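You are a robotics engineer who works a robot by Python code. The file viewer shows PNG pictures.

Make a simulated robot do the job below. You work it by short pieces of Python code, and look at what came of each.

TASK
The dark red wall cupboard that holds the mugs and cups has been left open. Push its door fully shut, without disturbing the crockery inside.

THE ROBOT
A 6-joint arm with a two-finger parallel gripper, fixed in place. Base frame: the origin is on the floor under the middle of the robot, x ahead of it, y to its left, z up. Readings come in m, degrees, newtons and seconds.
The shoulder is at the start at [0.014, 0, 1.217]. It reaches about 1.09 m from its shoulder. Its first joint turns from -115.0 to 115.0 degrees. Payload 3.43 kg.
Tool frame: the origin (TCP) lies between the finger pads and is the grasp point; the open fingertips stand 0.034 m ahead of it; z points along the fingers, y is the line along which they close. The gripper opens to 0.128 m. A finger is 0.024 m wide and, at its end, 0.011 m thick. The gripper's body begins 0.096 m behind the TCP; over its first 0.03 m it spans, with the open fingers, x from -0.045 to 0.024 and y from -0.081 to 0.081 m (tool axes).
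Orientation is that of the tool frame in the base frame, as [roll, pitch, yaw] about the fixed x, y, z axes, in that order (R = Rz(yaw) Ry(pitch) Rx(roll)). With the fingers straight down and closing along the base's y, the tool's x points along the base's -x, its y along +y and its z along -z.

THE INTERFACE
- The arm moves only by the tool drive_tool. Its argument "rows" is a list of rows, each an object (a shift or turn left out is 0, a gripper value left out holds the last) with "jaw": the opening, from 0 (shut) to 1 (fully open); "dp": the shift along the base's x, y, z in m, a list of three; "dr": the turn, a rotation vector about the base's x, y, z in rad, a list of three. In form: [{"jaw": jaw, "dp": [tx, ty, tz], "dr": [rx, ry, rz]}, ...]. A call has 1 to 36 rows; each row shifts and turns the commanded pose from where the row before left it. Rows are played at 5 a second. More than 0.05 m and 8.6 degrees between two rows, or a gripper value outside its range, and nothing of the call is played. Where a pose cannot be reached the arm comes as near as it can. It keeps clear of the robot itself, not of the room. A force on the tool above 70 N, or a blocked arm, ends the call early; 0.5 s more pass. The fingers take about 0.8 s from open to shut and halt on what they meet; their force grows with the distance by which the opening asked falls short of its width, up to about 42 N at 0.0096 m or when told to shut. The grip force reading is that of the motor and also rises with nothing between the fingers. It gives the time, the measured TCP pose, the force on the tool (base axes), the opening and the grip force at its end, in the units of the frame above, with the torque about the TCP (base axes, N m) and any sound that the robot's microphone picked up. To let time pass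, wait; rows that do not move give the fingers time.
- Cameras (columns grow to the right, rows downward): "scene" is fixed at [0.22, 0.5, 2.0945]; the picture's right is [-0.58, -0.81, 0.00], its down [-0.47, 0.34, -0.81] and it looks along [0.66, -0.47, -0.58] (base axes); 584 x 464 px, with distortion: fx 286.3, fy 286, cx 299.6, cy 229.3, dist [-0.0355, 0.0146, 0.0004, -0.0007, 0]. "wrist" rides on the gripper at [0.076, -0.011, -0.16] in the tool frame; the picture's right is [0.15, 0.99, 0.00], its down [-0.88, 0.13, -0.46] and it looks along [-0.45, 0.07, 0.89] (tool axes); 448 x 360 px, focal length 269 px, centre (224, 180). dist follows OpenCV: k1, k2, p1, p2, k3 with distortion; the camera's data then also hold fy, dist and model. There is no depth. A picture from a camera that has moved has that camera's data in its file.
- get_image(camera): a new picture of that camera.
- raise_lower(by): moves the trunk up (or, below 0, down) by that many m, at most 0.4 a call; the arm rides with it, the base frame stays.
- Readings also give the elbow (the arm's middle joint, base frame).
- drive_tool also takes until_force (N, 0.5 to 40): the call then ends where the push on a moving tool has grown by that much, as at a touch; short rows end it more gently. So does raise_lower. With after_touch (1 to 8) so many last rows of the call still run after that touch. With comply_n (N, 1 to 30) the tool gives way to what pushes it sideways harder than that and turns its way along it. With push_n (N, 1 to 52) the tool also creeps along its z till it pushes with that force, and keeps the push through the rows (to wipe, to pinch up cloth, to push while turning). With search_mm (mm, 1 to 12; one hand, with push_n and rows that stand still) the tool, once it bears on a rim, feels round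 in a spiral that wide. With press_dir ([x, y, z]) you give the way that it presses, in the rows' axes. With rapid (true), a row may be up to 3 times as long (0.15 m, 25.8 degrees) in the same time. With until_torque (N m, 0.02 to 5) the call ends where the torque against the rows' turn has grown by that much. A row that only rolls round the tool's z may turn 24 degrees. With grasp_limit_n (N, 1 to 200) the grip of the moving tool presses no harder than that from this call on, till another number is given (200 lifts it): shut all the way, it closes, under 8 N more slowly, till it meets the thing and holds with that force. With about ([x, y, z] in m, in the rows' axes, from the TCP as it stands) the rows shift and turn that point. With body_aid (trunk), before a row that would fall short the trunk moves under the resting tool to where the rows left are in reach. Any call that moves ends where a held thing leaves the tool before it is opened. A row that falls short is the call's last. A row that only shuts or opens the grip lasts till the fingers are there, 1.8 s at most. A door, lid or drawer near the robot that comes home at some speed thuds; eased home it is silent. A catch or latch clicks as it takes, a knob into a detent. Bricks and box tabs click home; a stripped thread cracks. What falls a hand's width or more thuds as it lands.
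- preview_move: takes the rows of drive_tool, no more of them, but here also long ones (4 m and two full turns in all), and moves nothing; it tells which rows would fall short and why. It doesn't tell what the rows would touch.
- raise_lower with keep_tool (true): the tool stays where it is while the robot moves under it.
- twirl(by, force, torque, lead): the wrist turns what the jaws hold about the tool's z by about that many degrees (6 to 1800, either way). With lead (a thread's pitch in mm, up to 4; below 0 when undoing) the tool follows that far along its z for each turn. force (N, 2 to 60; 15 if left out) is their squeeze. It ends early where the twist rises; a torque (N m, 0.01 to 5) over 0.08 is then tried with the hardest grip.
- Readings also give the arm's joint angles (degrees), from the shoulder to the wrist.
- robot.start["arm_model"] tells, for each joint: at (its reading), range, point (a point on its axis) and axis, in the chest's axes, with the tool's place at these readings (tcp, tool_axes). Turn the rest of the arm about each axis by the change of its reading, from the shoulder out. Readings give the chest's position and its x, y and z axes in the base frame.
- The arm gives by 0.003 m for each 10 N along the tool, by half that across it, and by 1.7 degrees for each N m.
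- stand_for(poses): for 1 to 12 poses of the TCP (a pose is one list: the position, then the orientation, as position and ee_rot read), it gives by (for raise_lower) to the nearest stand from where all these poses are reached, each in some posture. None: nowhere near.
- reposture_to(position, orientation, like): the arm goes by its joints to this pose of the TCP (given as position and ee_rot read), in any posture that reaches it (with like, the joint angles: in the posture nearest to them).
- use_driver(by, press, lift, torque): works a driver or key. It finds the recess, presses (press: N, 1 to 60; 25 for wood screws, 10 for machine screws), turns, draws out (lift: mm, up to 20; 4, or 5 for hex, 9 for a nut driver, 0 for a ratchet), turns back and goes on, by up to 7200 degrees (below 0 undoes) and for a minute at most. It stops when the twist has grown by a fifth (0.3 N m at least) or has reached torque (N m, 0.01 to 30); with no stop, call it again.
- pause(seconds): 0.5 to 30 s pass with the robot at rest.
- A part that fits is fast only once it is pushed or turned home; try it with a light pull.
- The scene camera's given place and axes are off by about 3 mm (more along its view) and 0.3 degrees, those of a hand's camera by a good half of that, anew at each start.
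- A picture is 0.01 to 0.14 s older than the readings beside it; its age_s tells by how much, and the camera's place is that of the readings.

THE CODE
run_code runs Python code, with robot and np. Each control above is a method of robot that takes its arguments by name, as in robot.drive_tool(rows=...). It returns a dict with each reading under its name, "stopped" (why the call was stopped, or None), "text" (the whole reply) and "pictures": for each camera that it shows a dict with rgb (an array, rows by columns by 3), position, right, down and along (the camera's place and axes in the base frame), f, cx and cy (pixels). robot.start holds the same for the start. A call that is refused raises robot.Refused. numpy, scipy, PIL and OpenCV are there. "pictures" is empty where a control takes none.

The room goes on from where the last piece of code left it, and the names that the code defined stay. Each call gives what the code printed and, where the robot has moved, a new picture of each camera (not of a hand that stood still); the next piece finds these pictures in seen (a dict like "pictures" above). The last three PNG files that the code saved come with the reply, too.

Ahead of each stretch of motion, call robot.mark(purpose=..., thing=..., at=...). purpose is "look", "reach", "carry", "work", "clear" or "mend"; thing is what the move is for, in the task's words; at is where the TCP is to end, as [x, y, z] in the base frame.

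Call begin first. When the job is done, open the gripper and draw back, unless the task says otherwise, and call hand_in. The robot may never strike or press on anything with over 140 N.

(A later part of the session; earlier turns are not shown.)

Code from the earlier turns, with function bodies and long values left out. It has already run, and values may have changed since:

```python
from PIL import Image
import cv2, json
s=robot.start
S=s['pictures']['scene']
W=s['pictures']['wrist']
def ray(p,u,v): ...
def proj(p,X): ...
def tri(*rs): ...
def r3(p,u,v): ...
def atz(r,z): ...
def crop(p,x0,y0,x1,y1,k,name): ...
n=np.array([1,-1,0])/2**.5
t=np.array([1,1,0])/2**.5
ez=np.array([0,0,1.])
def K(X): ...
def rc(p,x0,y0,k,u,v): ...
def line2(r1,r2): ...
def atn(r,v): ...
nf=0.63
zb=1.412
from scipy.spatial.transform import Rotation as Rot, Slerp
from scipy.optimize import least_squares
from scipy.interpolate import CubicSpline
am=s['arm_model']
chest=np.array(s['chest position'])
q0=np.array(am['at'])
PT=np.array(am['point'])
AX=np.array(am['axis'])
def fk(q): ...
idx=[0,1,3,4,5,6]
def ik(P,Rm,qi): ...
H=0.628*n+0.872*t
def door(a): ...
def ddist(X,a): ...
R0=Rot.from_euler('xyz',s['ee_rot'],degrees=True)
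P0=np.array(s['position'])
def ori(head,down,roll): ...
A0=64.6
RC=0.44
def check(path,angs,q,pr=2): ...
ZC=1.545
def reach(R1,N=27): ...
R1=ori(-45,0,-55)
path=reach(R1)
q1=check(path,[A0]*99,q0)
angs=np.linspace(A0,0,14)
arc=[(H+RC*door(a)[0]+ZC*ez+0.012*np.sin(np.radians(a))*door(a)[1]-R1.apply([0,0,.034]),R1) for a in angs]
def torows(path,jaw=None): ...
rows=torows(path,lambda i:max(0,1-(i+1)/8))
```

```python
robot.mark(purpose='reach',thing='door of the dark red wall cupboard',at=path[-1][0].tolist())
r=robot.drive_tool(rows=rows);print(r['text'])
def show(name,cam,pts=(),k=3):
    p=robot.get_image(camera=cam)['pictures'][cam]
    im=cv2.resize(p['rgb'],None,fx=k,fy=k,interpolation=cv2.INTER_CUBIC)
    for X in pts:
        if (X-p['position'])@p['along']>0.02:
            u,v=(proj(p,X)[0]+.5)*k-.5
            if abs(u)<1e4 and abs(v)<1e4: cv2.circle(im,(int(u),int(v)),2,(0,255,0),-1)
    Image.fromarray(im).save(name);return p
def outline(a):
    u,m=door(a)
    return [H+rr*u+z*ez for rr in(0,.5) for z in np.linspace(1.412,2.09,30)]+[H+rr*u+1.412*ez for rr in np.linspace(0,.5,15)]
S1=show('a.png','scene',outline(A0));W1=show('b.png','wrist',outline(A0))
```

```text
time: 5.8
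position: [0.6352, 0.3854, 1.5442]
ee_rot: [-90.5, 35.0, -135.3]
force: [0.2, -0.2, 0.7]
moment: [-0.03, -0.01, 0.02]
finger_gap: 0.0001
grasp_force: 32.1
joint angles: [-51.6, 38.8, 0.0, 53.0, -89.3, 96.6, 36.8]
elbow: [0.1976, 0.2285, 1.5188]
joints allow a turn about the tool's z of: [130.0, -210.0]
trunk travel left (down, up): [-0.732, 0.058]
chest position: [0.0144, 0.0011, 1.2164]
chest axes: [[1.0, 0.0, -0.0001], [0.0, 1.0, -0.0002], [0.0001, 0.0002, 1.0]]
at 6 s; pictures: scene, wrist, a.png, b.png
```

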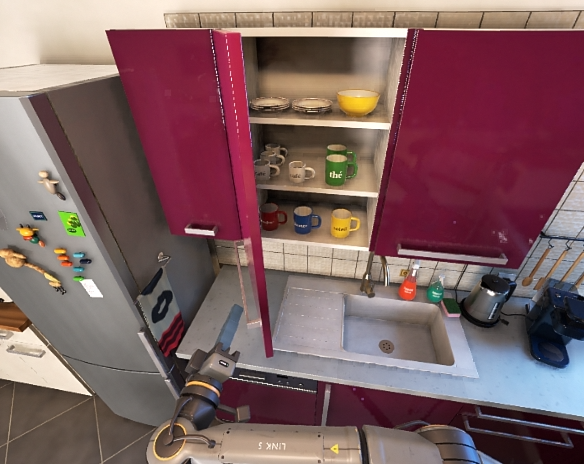

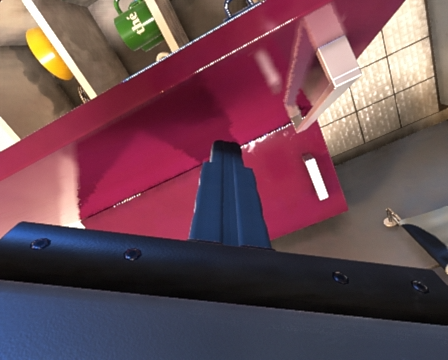

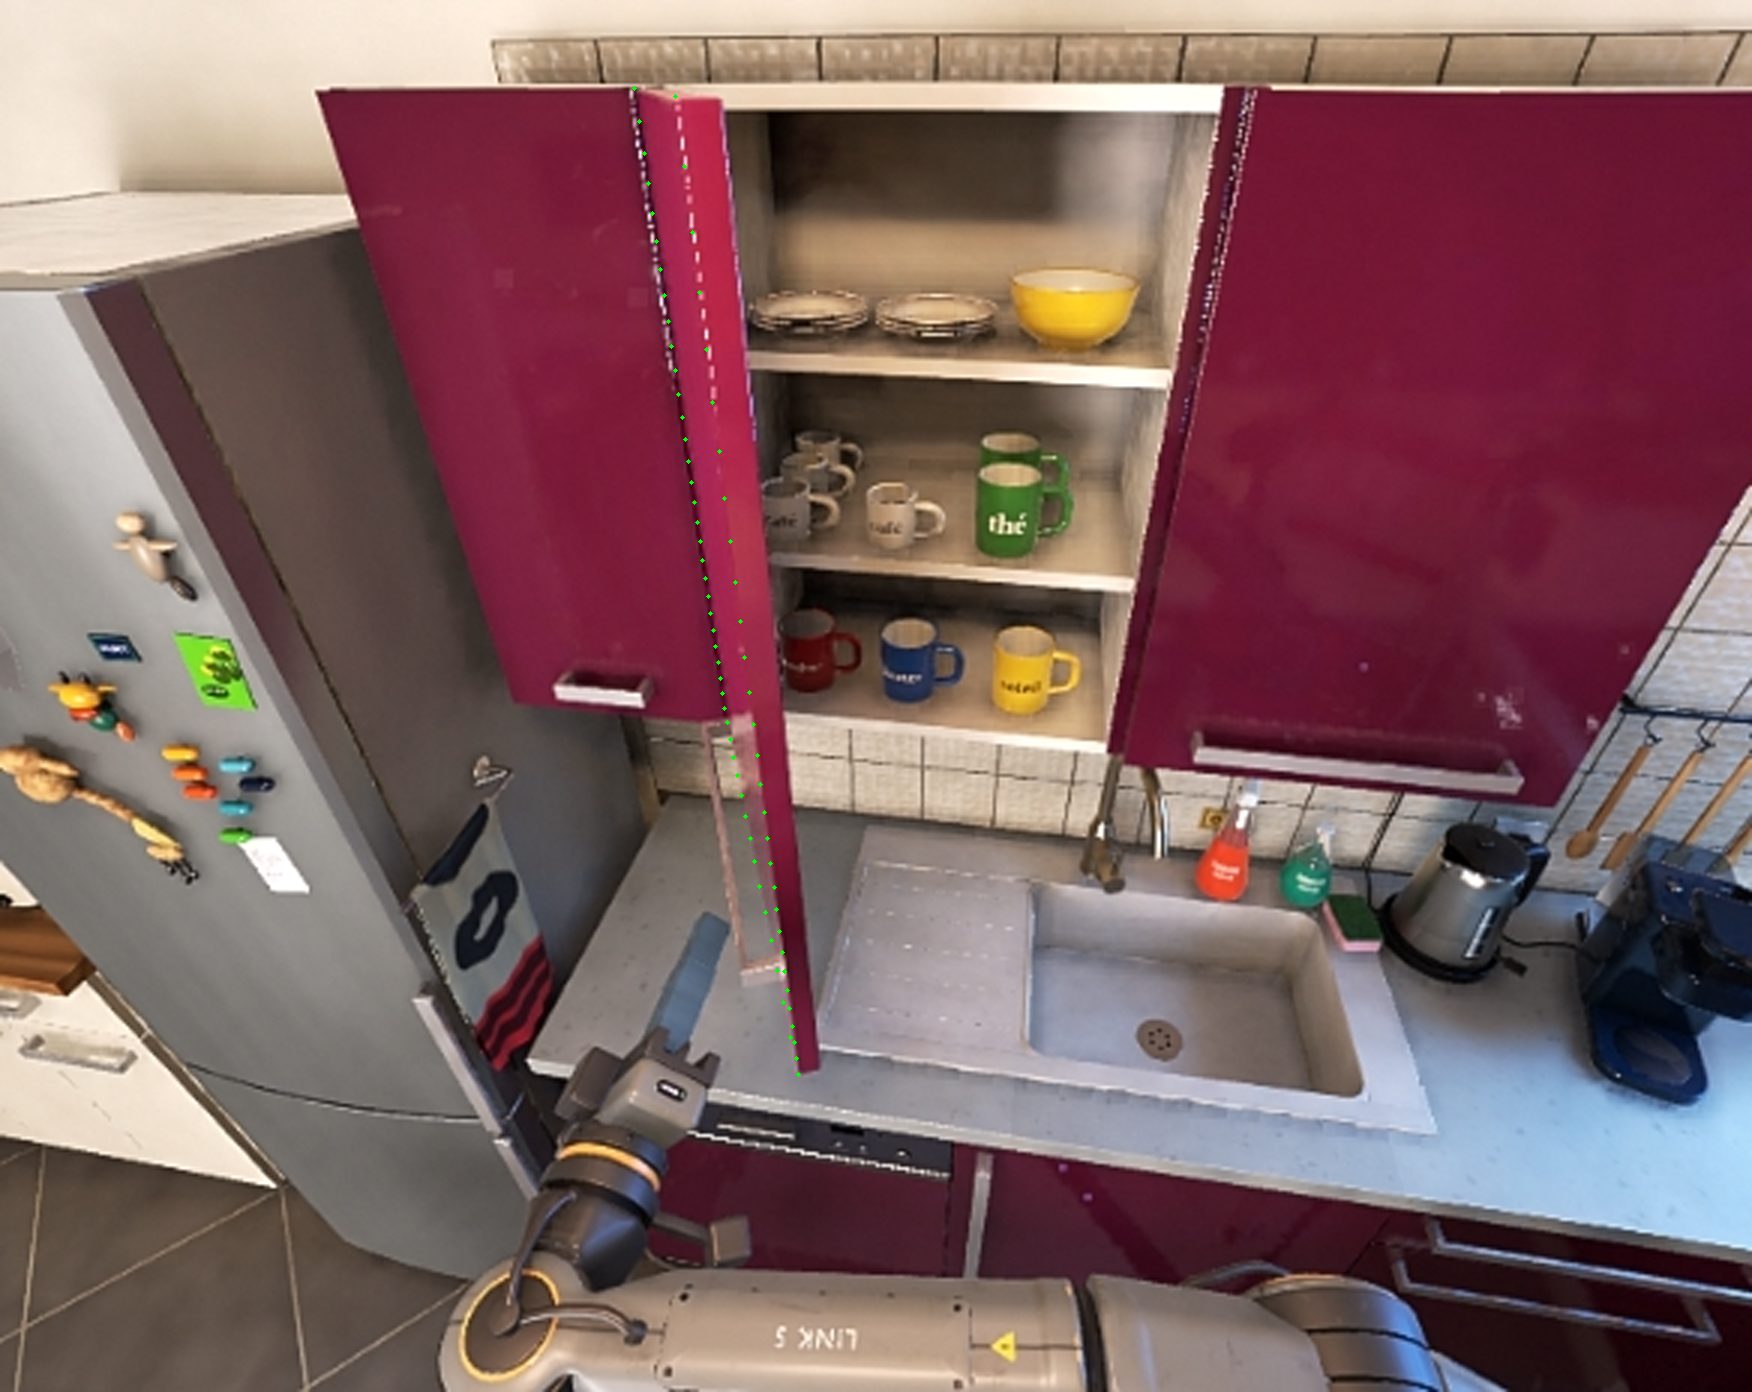

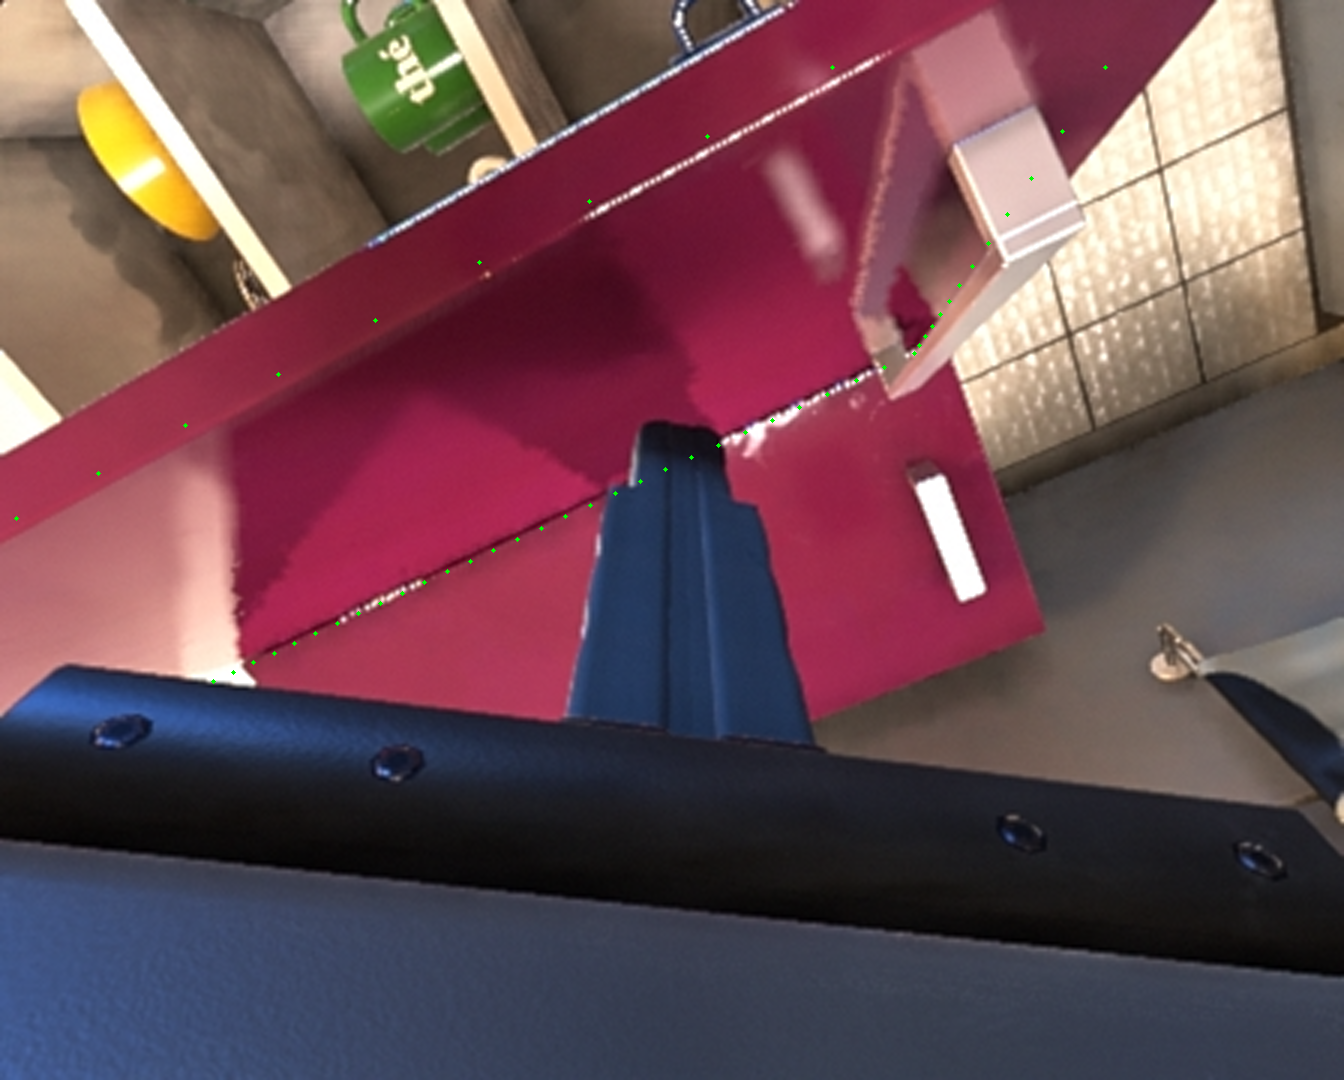

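```python
for nm,a,b in [('handle corner',rc(S,160,210,8,695,908),r3(W1,1003,262)),('Ldoor BL',rc(S,160,210,8,92,195),r3(W1,1044,630)),('Lhandle left bottom',rc(S,160,210,8,205,185),r3(W1,986,594)),('Lhandle right top',rc(S,160,210,8,432,168),r3(W1,916,484))]:
    X,e=tri(a,b);print(nm,K(X),np.round(e,4))
def vert(r1,r2):
    (o1,d1),(o2,d2)=r1,r2
    l=np.linalg.solve(np.array([d1[:2],-d2[:2]]).T,(o2-o1)[:2]);return o1+l[0]*d1
print('free edge',K(vert(rc(S,160,210,8,850,1184),r3(W1,700,155))))
o,d=r3(W1,1146,90);u,m=door(A0);print(K(o),K(d))
print('green mug base',K(atz(r3(S,1005,558),atn(r3(S,1005,568),0.65)[2])),'yellow',K(atz(r3(S,1018,714),1.43)))
```

```text
handle corner [0.2458 0.7243 1.445 ] [0.0023 0.0023]
Ldoor BL [0.6628 1.196  1.3808] [0.0034 0.0034]
Lhandle left bottom [0.6263 1.1035 1.4243] [0.0019 0.0019]
Lhandle right top [0.6322 0.981  1.4449] [0.0034 0.0034]
free edge [0.1825 0.6598 1.4016]
[0.0192 0.6534 1.5112] [ 0.887   0.1753 -0.4273]
green mug base [0.674  0.5341 1.6537] yellow [0.6845 0.5024 1.43  ]
at 6 s; pictures: none, as the robot has not moved
```

```python
def px3(u,v): return np.array([(u+.5)/3-.5,(v+.5)/3-.5])
def pxc(x0,y0,k,u,v): return np.array([x0+(u+.5)/k-.5,y0+(v+.5)/k-.5])
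def pert(p,x):
    Rm=np.array([p['right'],p['down'],p['along']]).T
    R2=Rm@Rot.from_rotvec(x[3:]).as_matrix()
    q=dict(p);q['position']=p['position']+Rm@x[:3];q['right'],q['down'],q['along']=R2.T;return q
Ptip1=np.array(r['position'])+Rot.from_euler('xyz',r['ee_rot'],degrees=True).apply([0,0,.034])
def B(a,b,c): return a*n+b*t+c*ez
def res(x):
    Sc=pert(S,x[:6]);Wa=pert(W,x[6:12]);Wb=pert(W1,x[6:12])
    nf,zb,nh,zh,zh2,th,fn,ft,zc,nc=x[12:22];P=x[22:].reshape(-1,3)
    o=[*(x[:3]/[.003,.003,.005]),*(x[3:6]/np.radians(.3)),*(x[6:9]/.002),*(x[9:12]/np.radians(.2))]
    def pt(c,X,uv,sg=.8): o.extend((proj(c,X)[0]-uv)/sg)
    def ln(c,X,D,uv,sg=.8):
        oo,d=ray(c,*uv);N=np.cross(X-oo,D);o.append(d@N/np.linalg.norm(N)*c['f']/sg)
    pt(Sc,P[0],px3(1159,1039));pt(Wa,P[0],px3(556,369))
    pt(Sc,P[1],px3(818,1045),1.5);pt(Wa,P[1],px3(947,660))
    pt(Sc,P[2],pxc(160,210,8,695,908));pt(Wb,P[2],px3(1003,262));o.append((P[2,2]-zh)/.001)
    pt(Sc,P[3],pxc(160,210,8,92,195));pt(Wb,P[3],px3(1044,630));o+=[(P[3,2]-zb)/.001,(P[3]@n-nf)/.003]
    pt(Sc,P[4],pxc(160,210,8,205,185));pt(Wb,P[4],px3(986,594));o+=[(P[4,2]-zh2)/.001,(P[4]@n-nh)/.003]
    pt(Sc,Ptip1,px3(714,921),1.5)
    for uv in [(305,272),(1163,357)]: ln(Sc,B(nh,0,zh2),t,pxc(360,220,8,*uv))
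    for uv in [(315,232),(1183,316)]: ln(Sc,B(nh,0,zh),t,pxc(360,220,8,*uv))
    for uv in [(0,160),(515,662),(1075,1200)]: ln(Wa,B(nh,0,zh),t,pxc(0,40,6,*uv),1.2)
    for uv in [(118,278),(1266,390)]: ln(Sc,B(nf,0,zb),t,pxc(360,220,8,*uv))
    pt(Sc,B(nf,th,zb),pxc(160,210,8,652,246));ln(Sc,B(nf,th,0),ez,px3(632,90))
    for uv in [(860,377),(350,617)]: ln(Wb,B(nf,th,0),ez,px3(*uv))
    pt(Sc,B(fn,ft,zb),pxc(160,210,8,850,1184));ln(Sc,B(fn,ft,0),ez,px3(678,108))
    for uv in [(880,57),(590,215)]: ln(Wb,B(fn,ft,0),ez,px3(*uv),1.5)
    ln(Wb,B(fn,ft,zb),B(fn-nf,ft-th,0),px3(1146,90),1.5)
    return np.array(o)
x0=np.r_[np.zeros(12),.65,1.39,.62,1.45,1.43,.88,.19,.66,0,0,[.6376,-.3536,.744],[.88,.176,.91],B(.2458,.7243,1.445),B(.66,1.196,1.38),B(.626,1.1,1.424)]
sol=least_squares(res,x0,loss='soft_l1',x_scale=.01,diff_step=None)
print(sol.x[:3],np.degrees(sol.x[3:6]),sol.x[6:9],np.degrees(sol.x[9:12]));print('nf,zb,nh,zh,zh2,th,fn,ft',sol.x[12:20]);print(sol.fun.round(1))
nf,zb,nh,zh,zh2,th,fn,ft=sol.x[12:20];print(np.hypot(fn-nf,ft-th),np.degrees(np.arctan2(nf-fn,th-ft)),K(Ptip1))
```

```text
[-0.0003  0.0047  0.0018] [-0.1847  0.3162  0.2064] [-0.001   0.0004 -0.0005] [ 0.0247  0.01   -0.0253]
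nf,zb,nh,zh,zh2,th,fn,ft [0.6504 1.3842 0.6137 1.4484 1.4271 0.8789 0.1867 0.6594]
[-0.1  1.6  0.4 -0.6  1.1  0.7 -0.5  0.2 -0.2  0.1  0.  -0.1 -0.1 -0.1
  0.  -0.1 -0.3 -0.7  0.1 -0.3  0.5  0.1 -0.   0.2 -0.1  0.4 -0.4  0.2
  0.2  0.  -0.1 -0.2 -0.2 -0.1 -0.2 -0.1 -0.1  0.2  0.5  0.2  0.1  0.6
  0.6 -0.5  0.   0.  -0.3  0.1  0.4  0.4  0.1  0.3 -0.2 -0.  -0.3  0.4
 -0.2 -0.1 -0. ]
0.5130149350119119 64.6755479844749 [0.2106 0.7217 1.544 ]
at 6 s; pictures: none, as the robot has not moved
```

```python
H=B(nf,th,0)
Pc=path[-1][0];tipc=Pc+R1.apply([0,0,.034]);k_=K(tipc)
a_s=np.degrees(np.arctan2(nf-k_[0],th-k_[1]));r_s=np.hypot(nf-k_[0],th-k_[1])
v=np.interp(np.arange(36),[0,1,4,9,25,35],[.3,.45,.45,1,1,.25]);ss=np.r_[0,np.cumsum(v)]/v.sum()
a_e=2.8
arc=[(H+(r_s+(0.452-r_s)*min(1,x/0.07)**1)*door(a_s+(a_e-a_s)*x)[0]+ZC*ez-R1.apply([0,0,.034]),R1) for x in ss]
rows=torows(arc);print(np.round([np.linalg.norm(x['dp']) for x in rows],3))
robot.mark(purpose='work',thing='door of the dark red wall cupboard',at=(H+0.452*door(0)[0]+ZC*ez-0.034*n).tolist())
r=robot.drive_tool(rows=rows);print(r['text']);print(K(np.array(r['position'])+.034*n))
```

```text
[0.006 0.009 0.009 0.009 0.009 0.011 0.013 0.015 0.017 0.019 0.019 0.019
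 0.019 0.019 0.019 0.019 0.019 0.019 0.019 0.019 0.019 0.019 0.019 0.019
 0.019 0.019 0.018 0.016 0.015 0.013 0.012 0.01  0.009 0.008 0.006 0.005]
time: 13.4
position: [0.7231, -0.1172, 1.5454]
ee_rot: [-90.6, 35.0, -135.3]
force: [0.6, 0.6, -0.3]
moment: [-0.02, 0.03, -0.02]
finger_gap: 0.0001
grasp_force: 32.4
joint angles: [-6.4, 10.9, 0.0, 94.9, -101.7, 53.0, 54.5]
elbow: [0.1347, 0.0139, 1.6195]
joints allow a turn about the tool's z of: [110.0, -220.0]
trunk travel left (down, up): [-0.732, 0.058]
chest position: [0.0142, 0.0008, 1.2164]
chest axes: [[1.0, 0.0, 0.0001], [0.0, 1.0, 0.0], [-0.0001, 0.0, 1.0]]
heard: click
[0.6282 0.4284 1.5454]
at 13 s; pictures: scene, wrist
```

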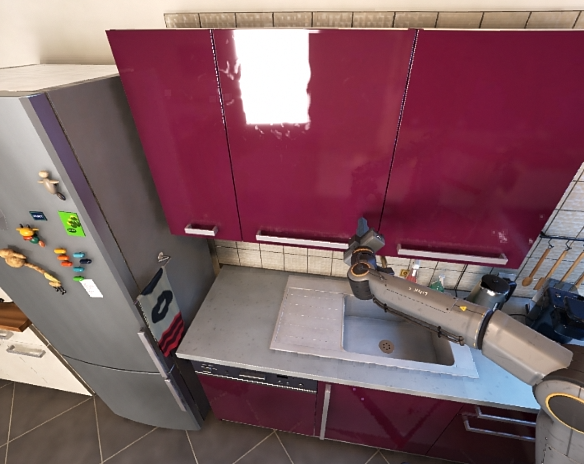

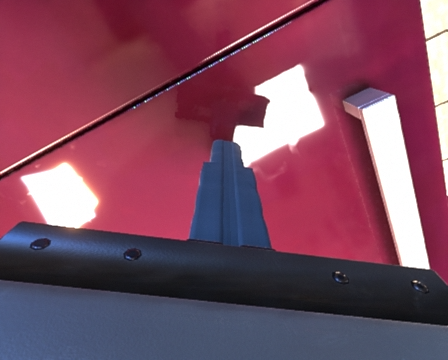

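```python
S2=robot.get_image(camera='scene')['pictures']['scene'];W2=show('c.png','wrist')
crop(S2,160,205,440,280,6,'a.png');crop(S2,360,20,450,160,8,'b.png')
```

```text
at 13 s; pictures: c.png, a.png, b.png
```

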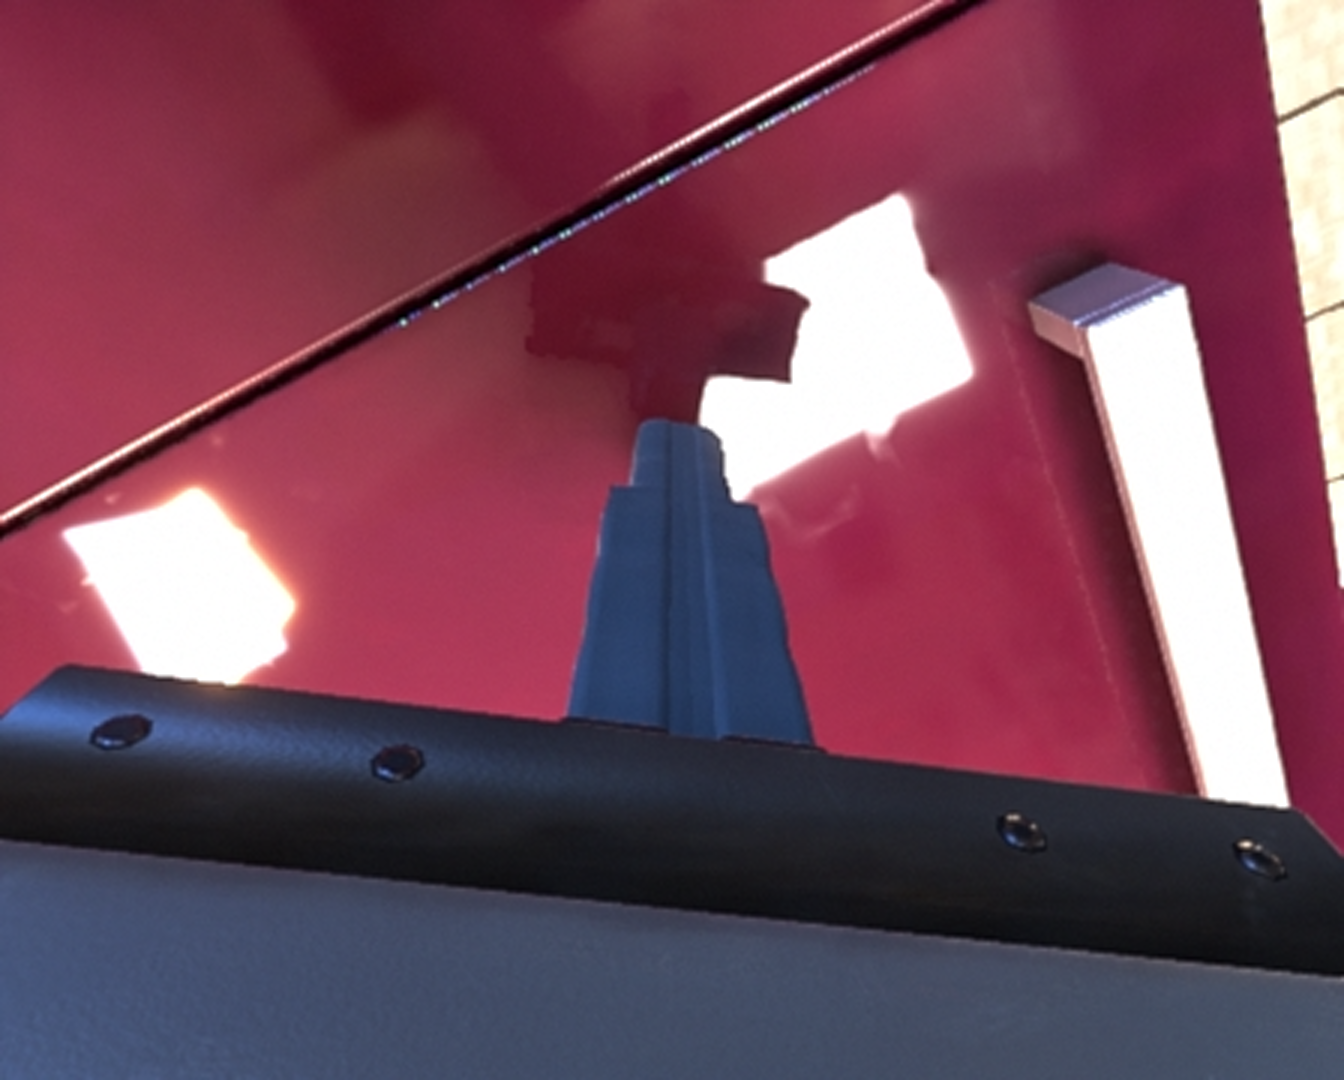

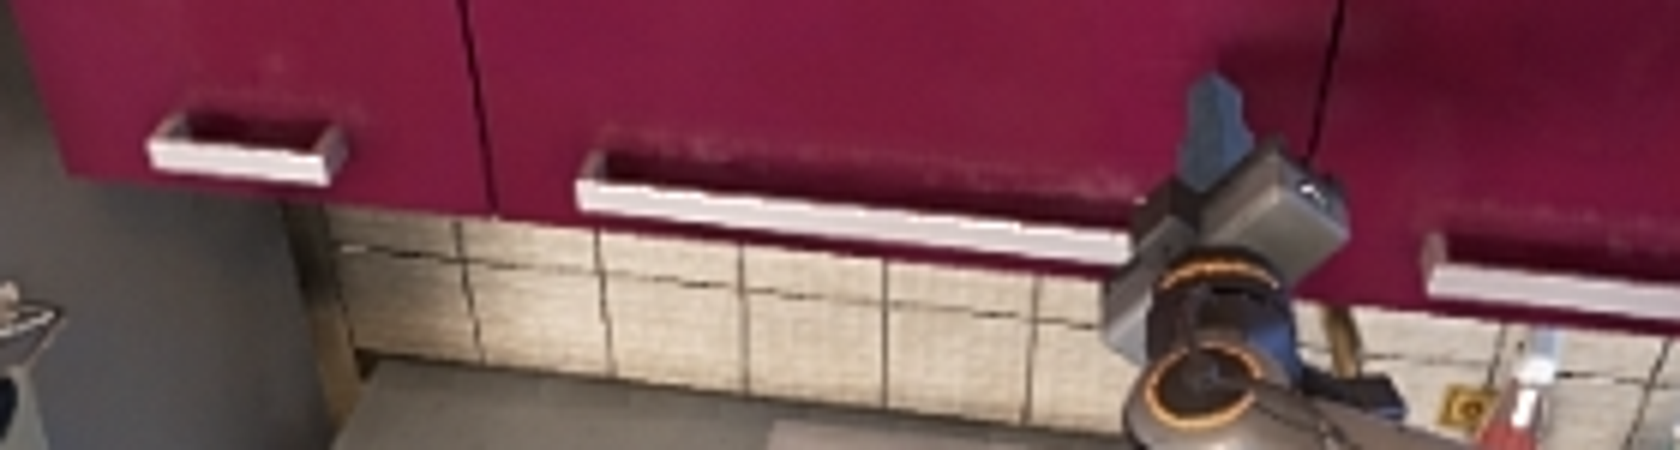

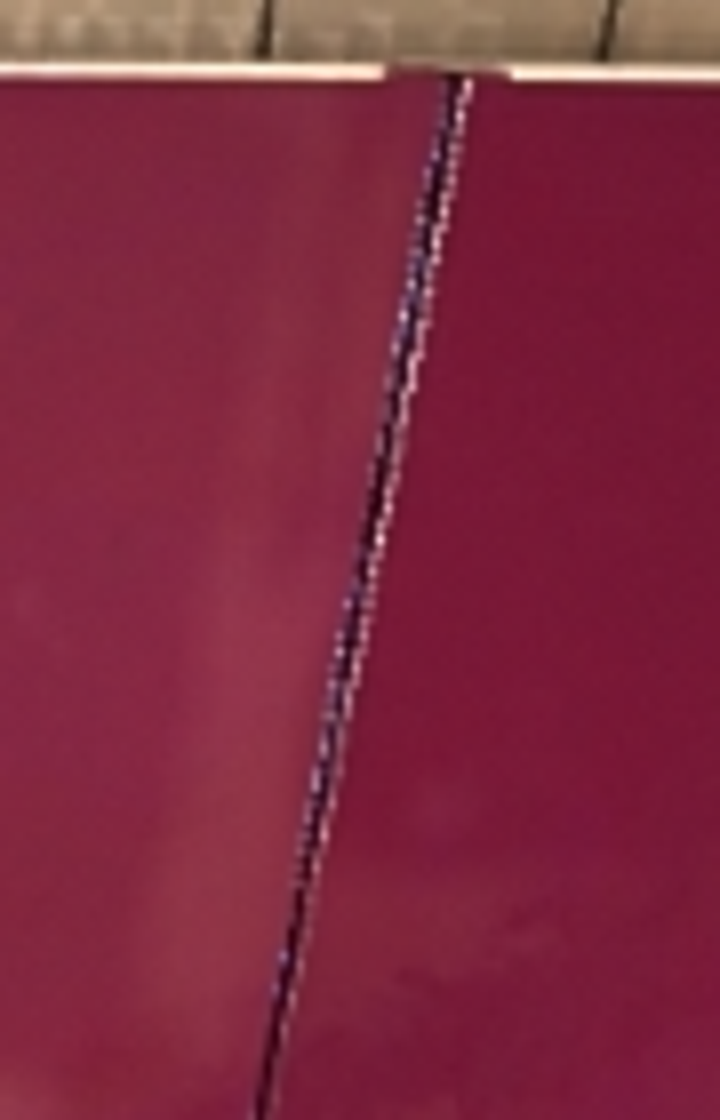

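```python
Sc=pert(S2,sol.x[:6]);g=S2['rgb'][:,:,1].astype(float)
def edge(tt,nn,zz,sign):
    u,v=proj(Sc,B(nn,tt,zz))[0];u=int(round(u));v0=int(round(v))
    col=g[v0-2:v0+3,u-1:u+2].mean(1);d=np.clip(sign*np.diff(col),0,None)**2
    ve=v0-1.5+(d*np.arange(4)).sum()/d.sum()
    return K(atz(ray(Sc,u,ve),zz))[0]
for tt in (1.07,1.03,1.0,0.78,0.7,0.62,0.55,0.5,0.27,0.2,0.1,0.0):
    print(tt,'handle top n %.4f'%edge(tt,nh,zh,1),'door bottom n %.4f'%edge(tt,nf,zb,1))
Wc=pert(W2,sol.x[6:12])
print(K(atz(r3(Wc,1260,5),zb)),K(atz(r3(Wc,1338,570),zb)))
```

```text
1.07 handle top n 0.6168 door bottom n 0.6492
1.03 handle top n 0.6179 door bottom n 0.6507
1.0 handle top n 0.6184 door bottom n 0.6491
0.78 handle top n 0.6160 door bottom n 0.6477
0.7 handle top n 0.6169 door bottom n 0.6479
0.62 handle top n 0.6171 door bottom n 0.6484
0.55 handle top n 0.6173 door bottom n 0.6476
0.5 handle top n 0.6177 door bottom n 0.6484
0.27 handle top n 0.6182 door bottom n 0.6466
0.2 handle top n 0.6167 door bottom n 0.6468
0.1 handle top n 0.6178 door bottom n 0.6485
0.0 handle top n 0.6171 door bottom n 0.6477
[0.6462 0.3959 1.3842] [0.6468 0.5565 1.3842]
at 13 s; pictures: none, as the robot has not moved
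```

```python
steps=[.01,.02,.03,.03,.025,.015,.008]
robot.mark(purpose='clear',thing='door of the dark red wall cupboard',at=(arc[-1][0]-sum(steps)*n).tolist())
r=robot.drive_tool(rows=[{'dp':(-d*n).tolist(),'jaw':min(1,(i+1)/5)} for i,d in enumerate(steps)]);print(r['text'])
S3=show('a.png','scene');g=S3['rgb'][:,:,1].astype(float)
for tt in (1.03,0.78,0.62,0.5,0.27,0.1):
    print(tt,'handle top n %.4f'%edge(tt,nh,zh,1),'door bottom n %.4f'%edge(tt,nf,zb,1))
```

```text
time: 15.3
position: [0.6247, -0.0193, 1.5453]
ee_rot: [-90.0, 35.0, -135.0]
force: [-0.2, 0.4, -0.2]
moment: [-0.01, -0.01, -0.04]
finger_gap: 0.1278
grasp_force: 0.0
joint angles: [-19.9, 1.1, 0.0, 107.0, -98.3, 66.2, 54.8]
elbow: [0.0598, 0.018, 1.6382]
joints allow a turn about the tool's z of: [110.0, -220.0]
trunk travel left (down, up): [-0.732, 0.058]
chest position: [0.0144, 0.0009, 1.2164]
chest axes: [[1.0, 0.0, -0.0001], [0.0, 1.0, -0.0001], [0.0001, 0.0001, 1.0]]
1.03 handle top n 0.6179 door bottom n 0.6517
0.78 handle top n 0.6160 door bottom n 0.6477
0.62 handle top n 0.6171 door bottom n 0.6484
0.5 handle top n 0.6177 door bottom n 0.6484
0.27 handle top n 0.6182 door bottom n 0.6466
0.1 handle top n 0.6179 door bottom n 0.6485
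at 15 s; pictures: scene, wrist, a.png
```

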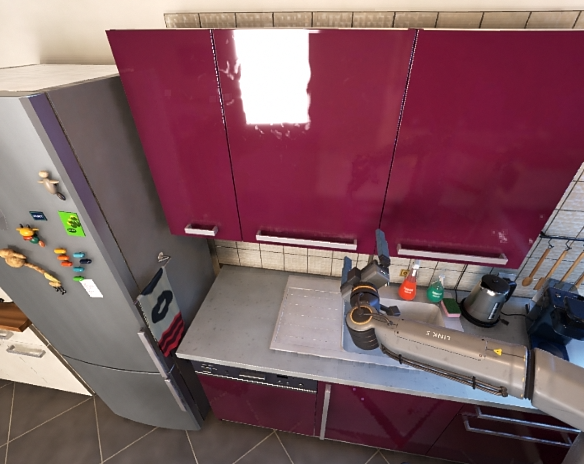

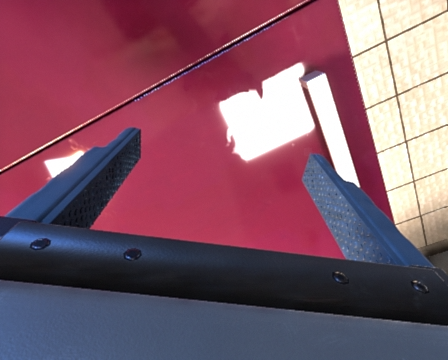

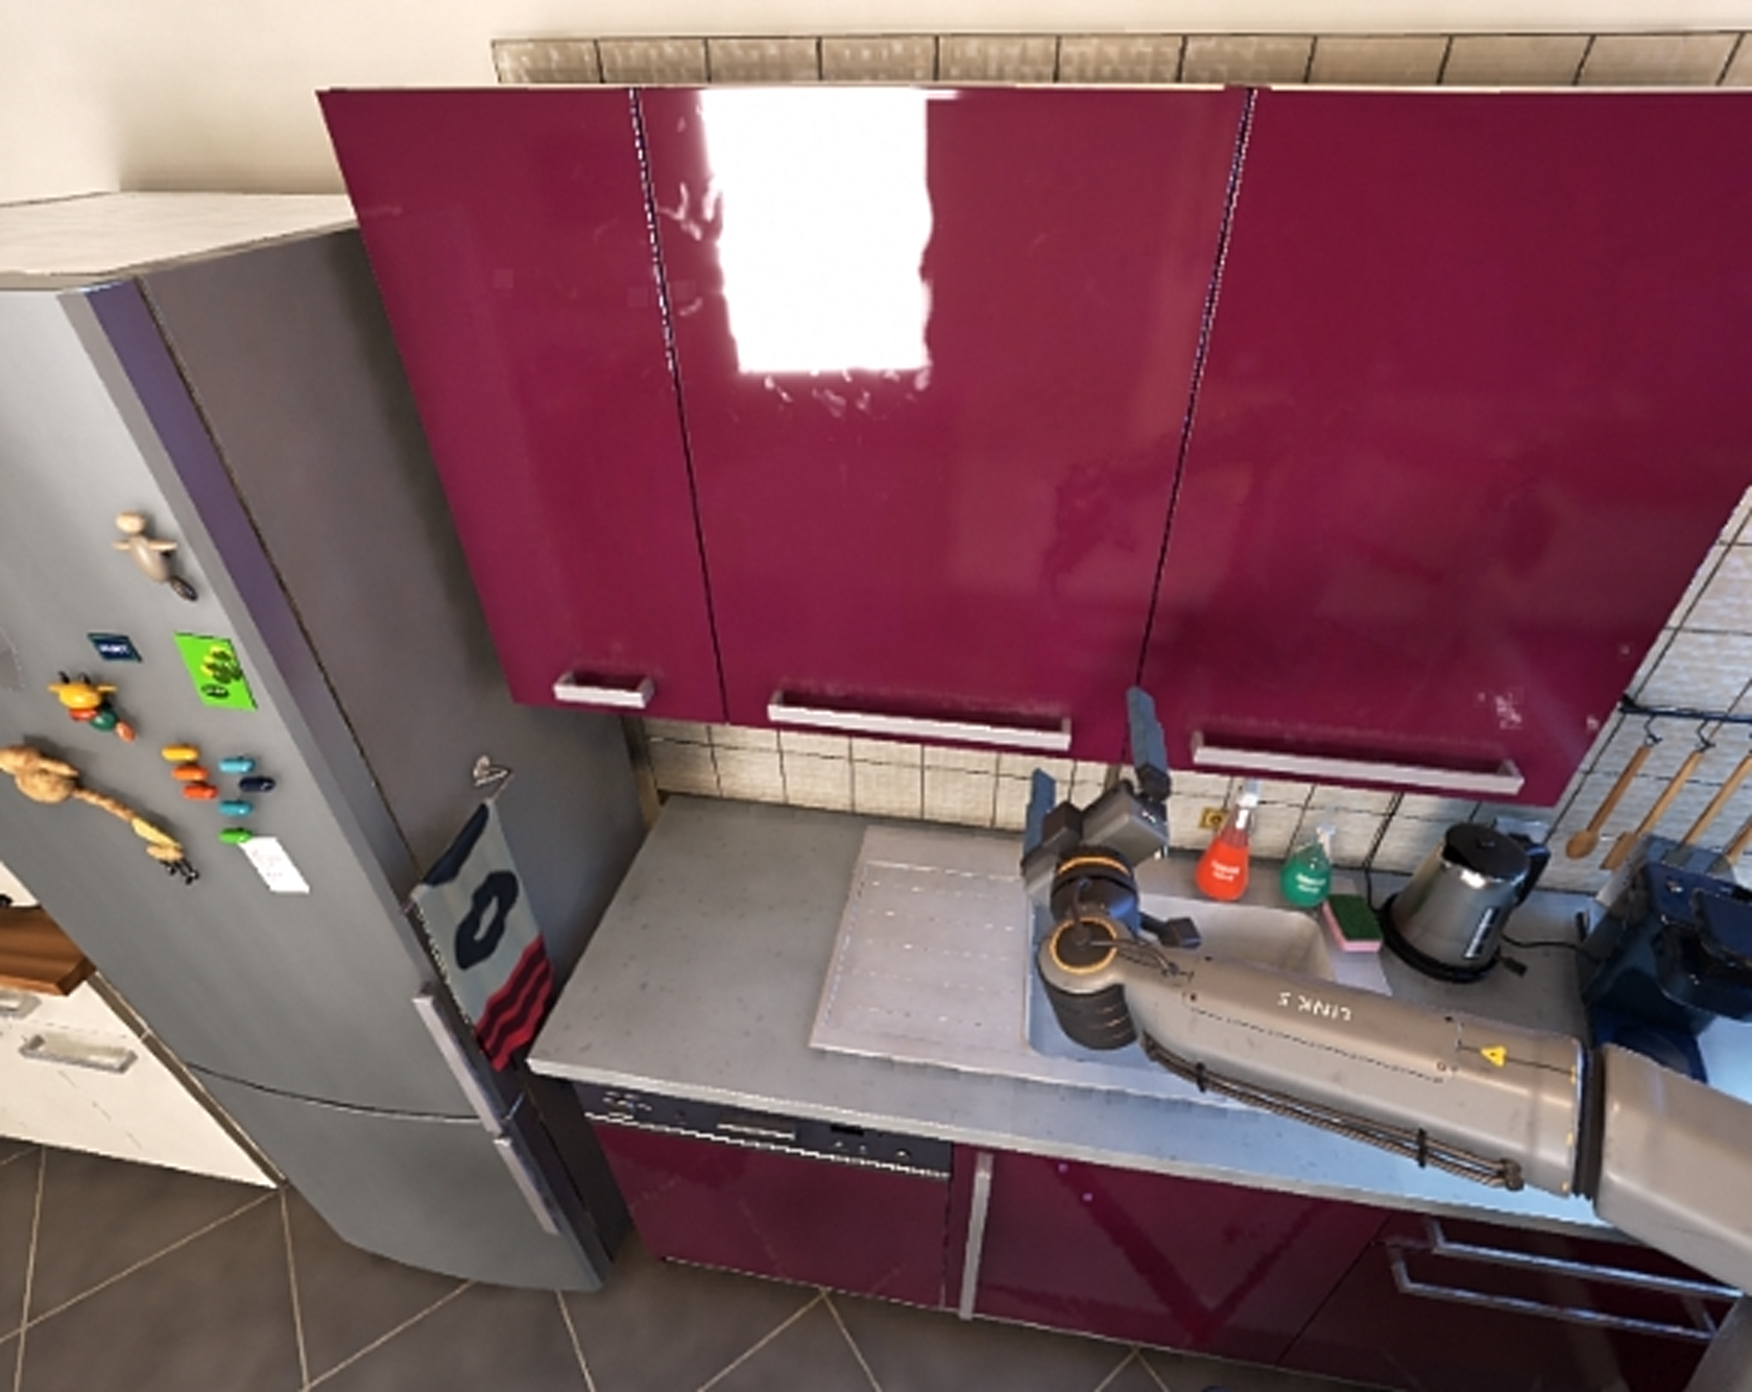

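Request:
hand_in()

```text
Handed in.
```

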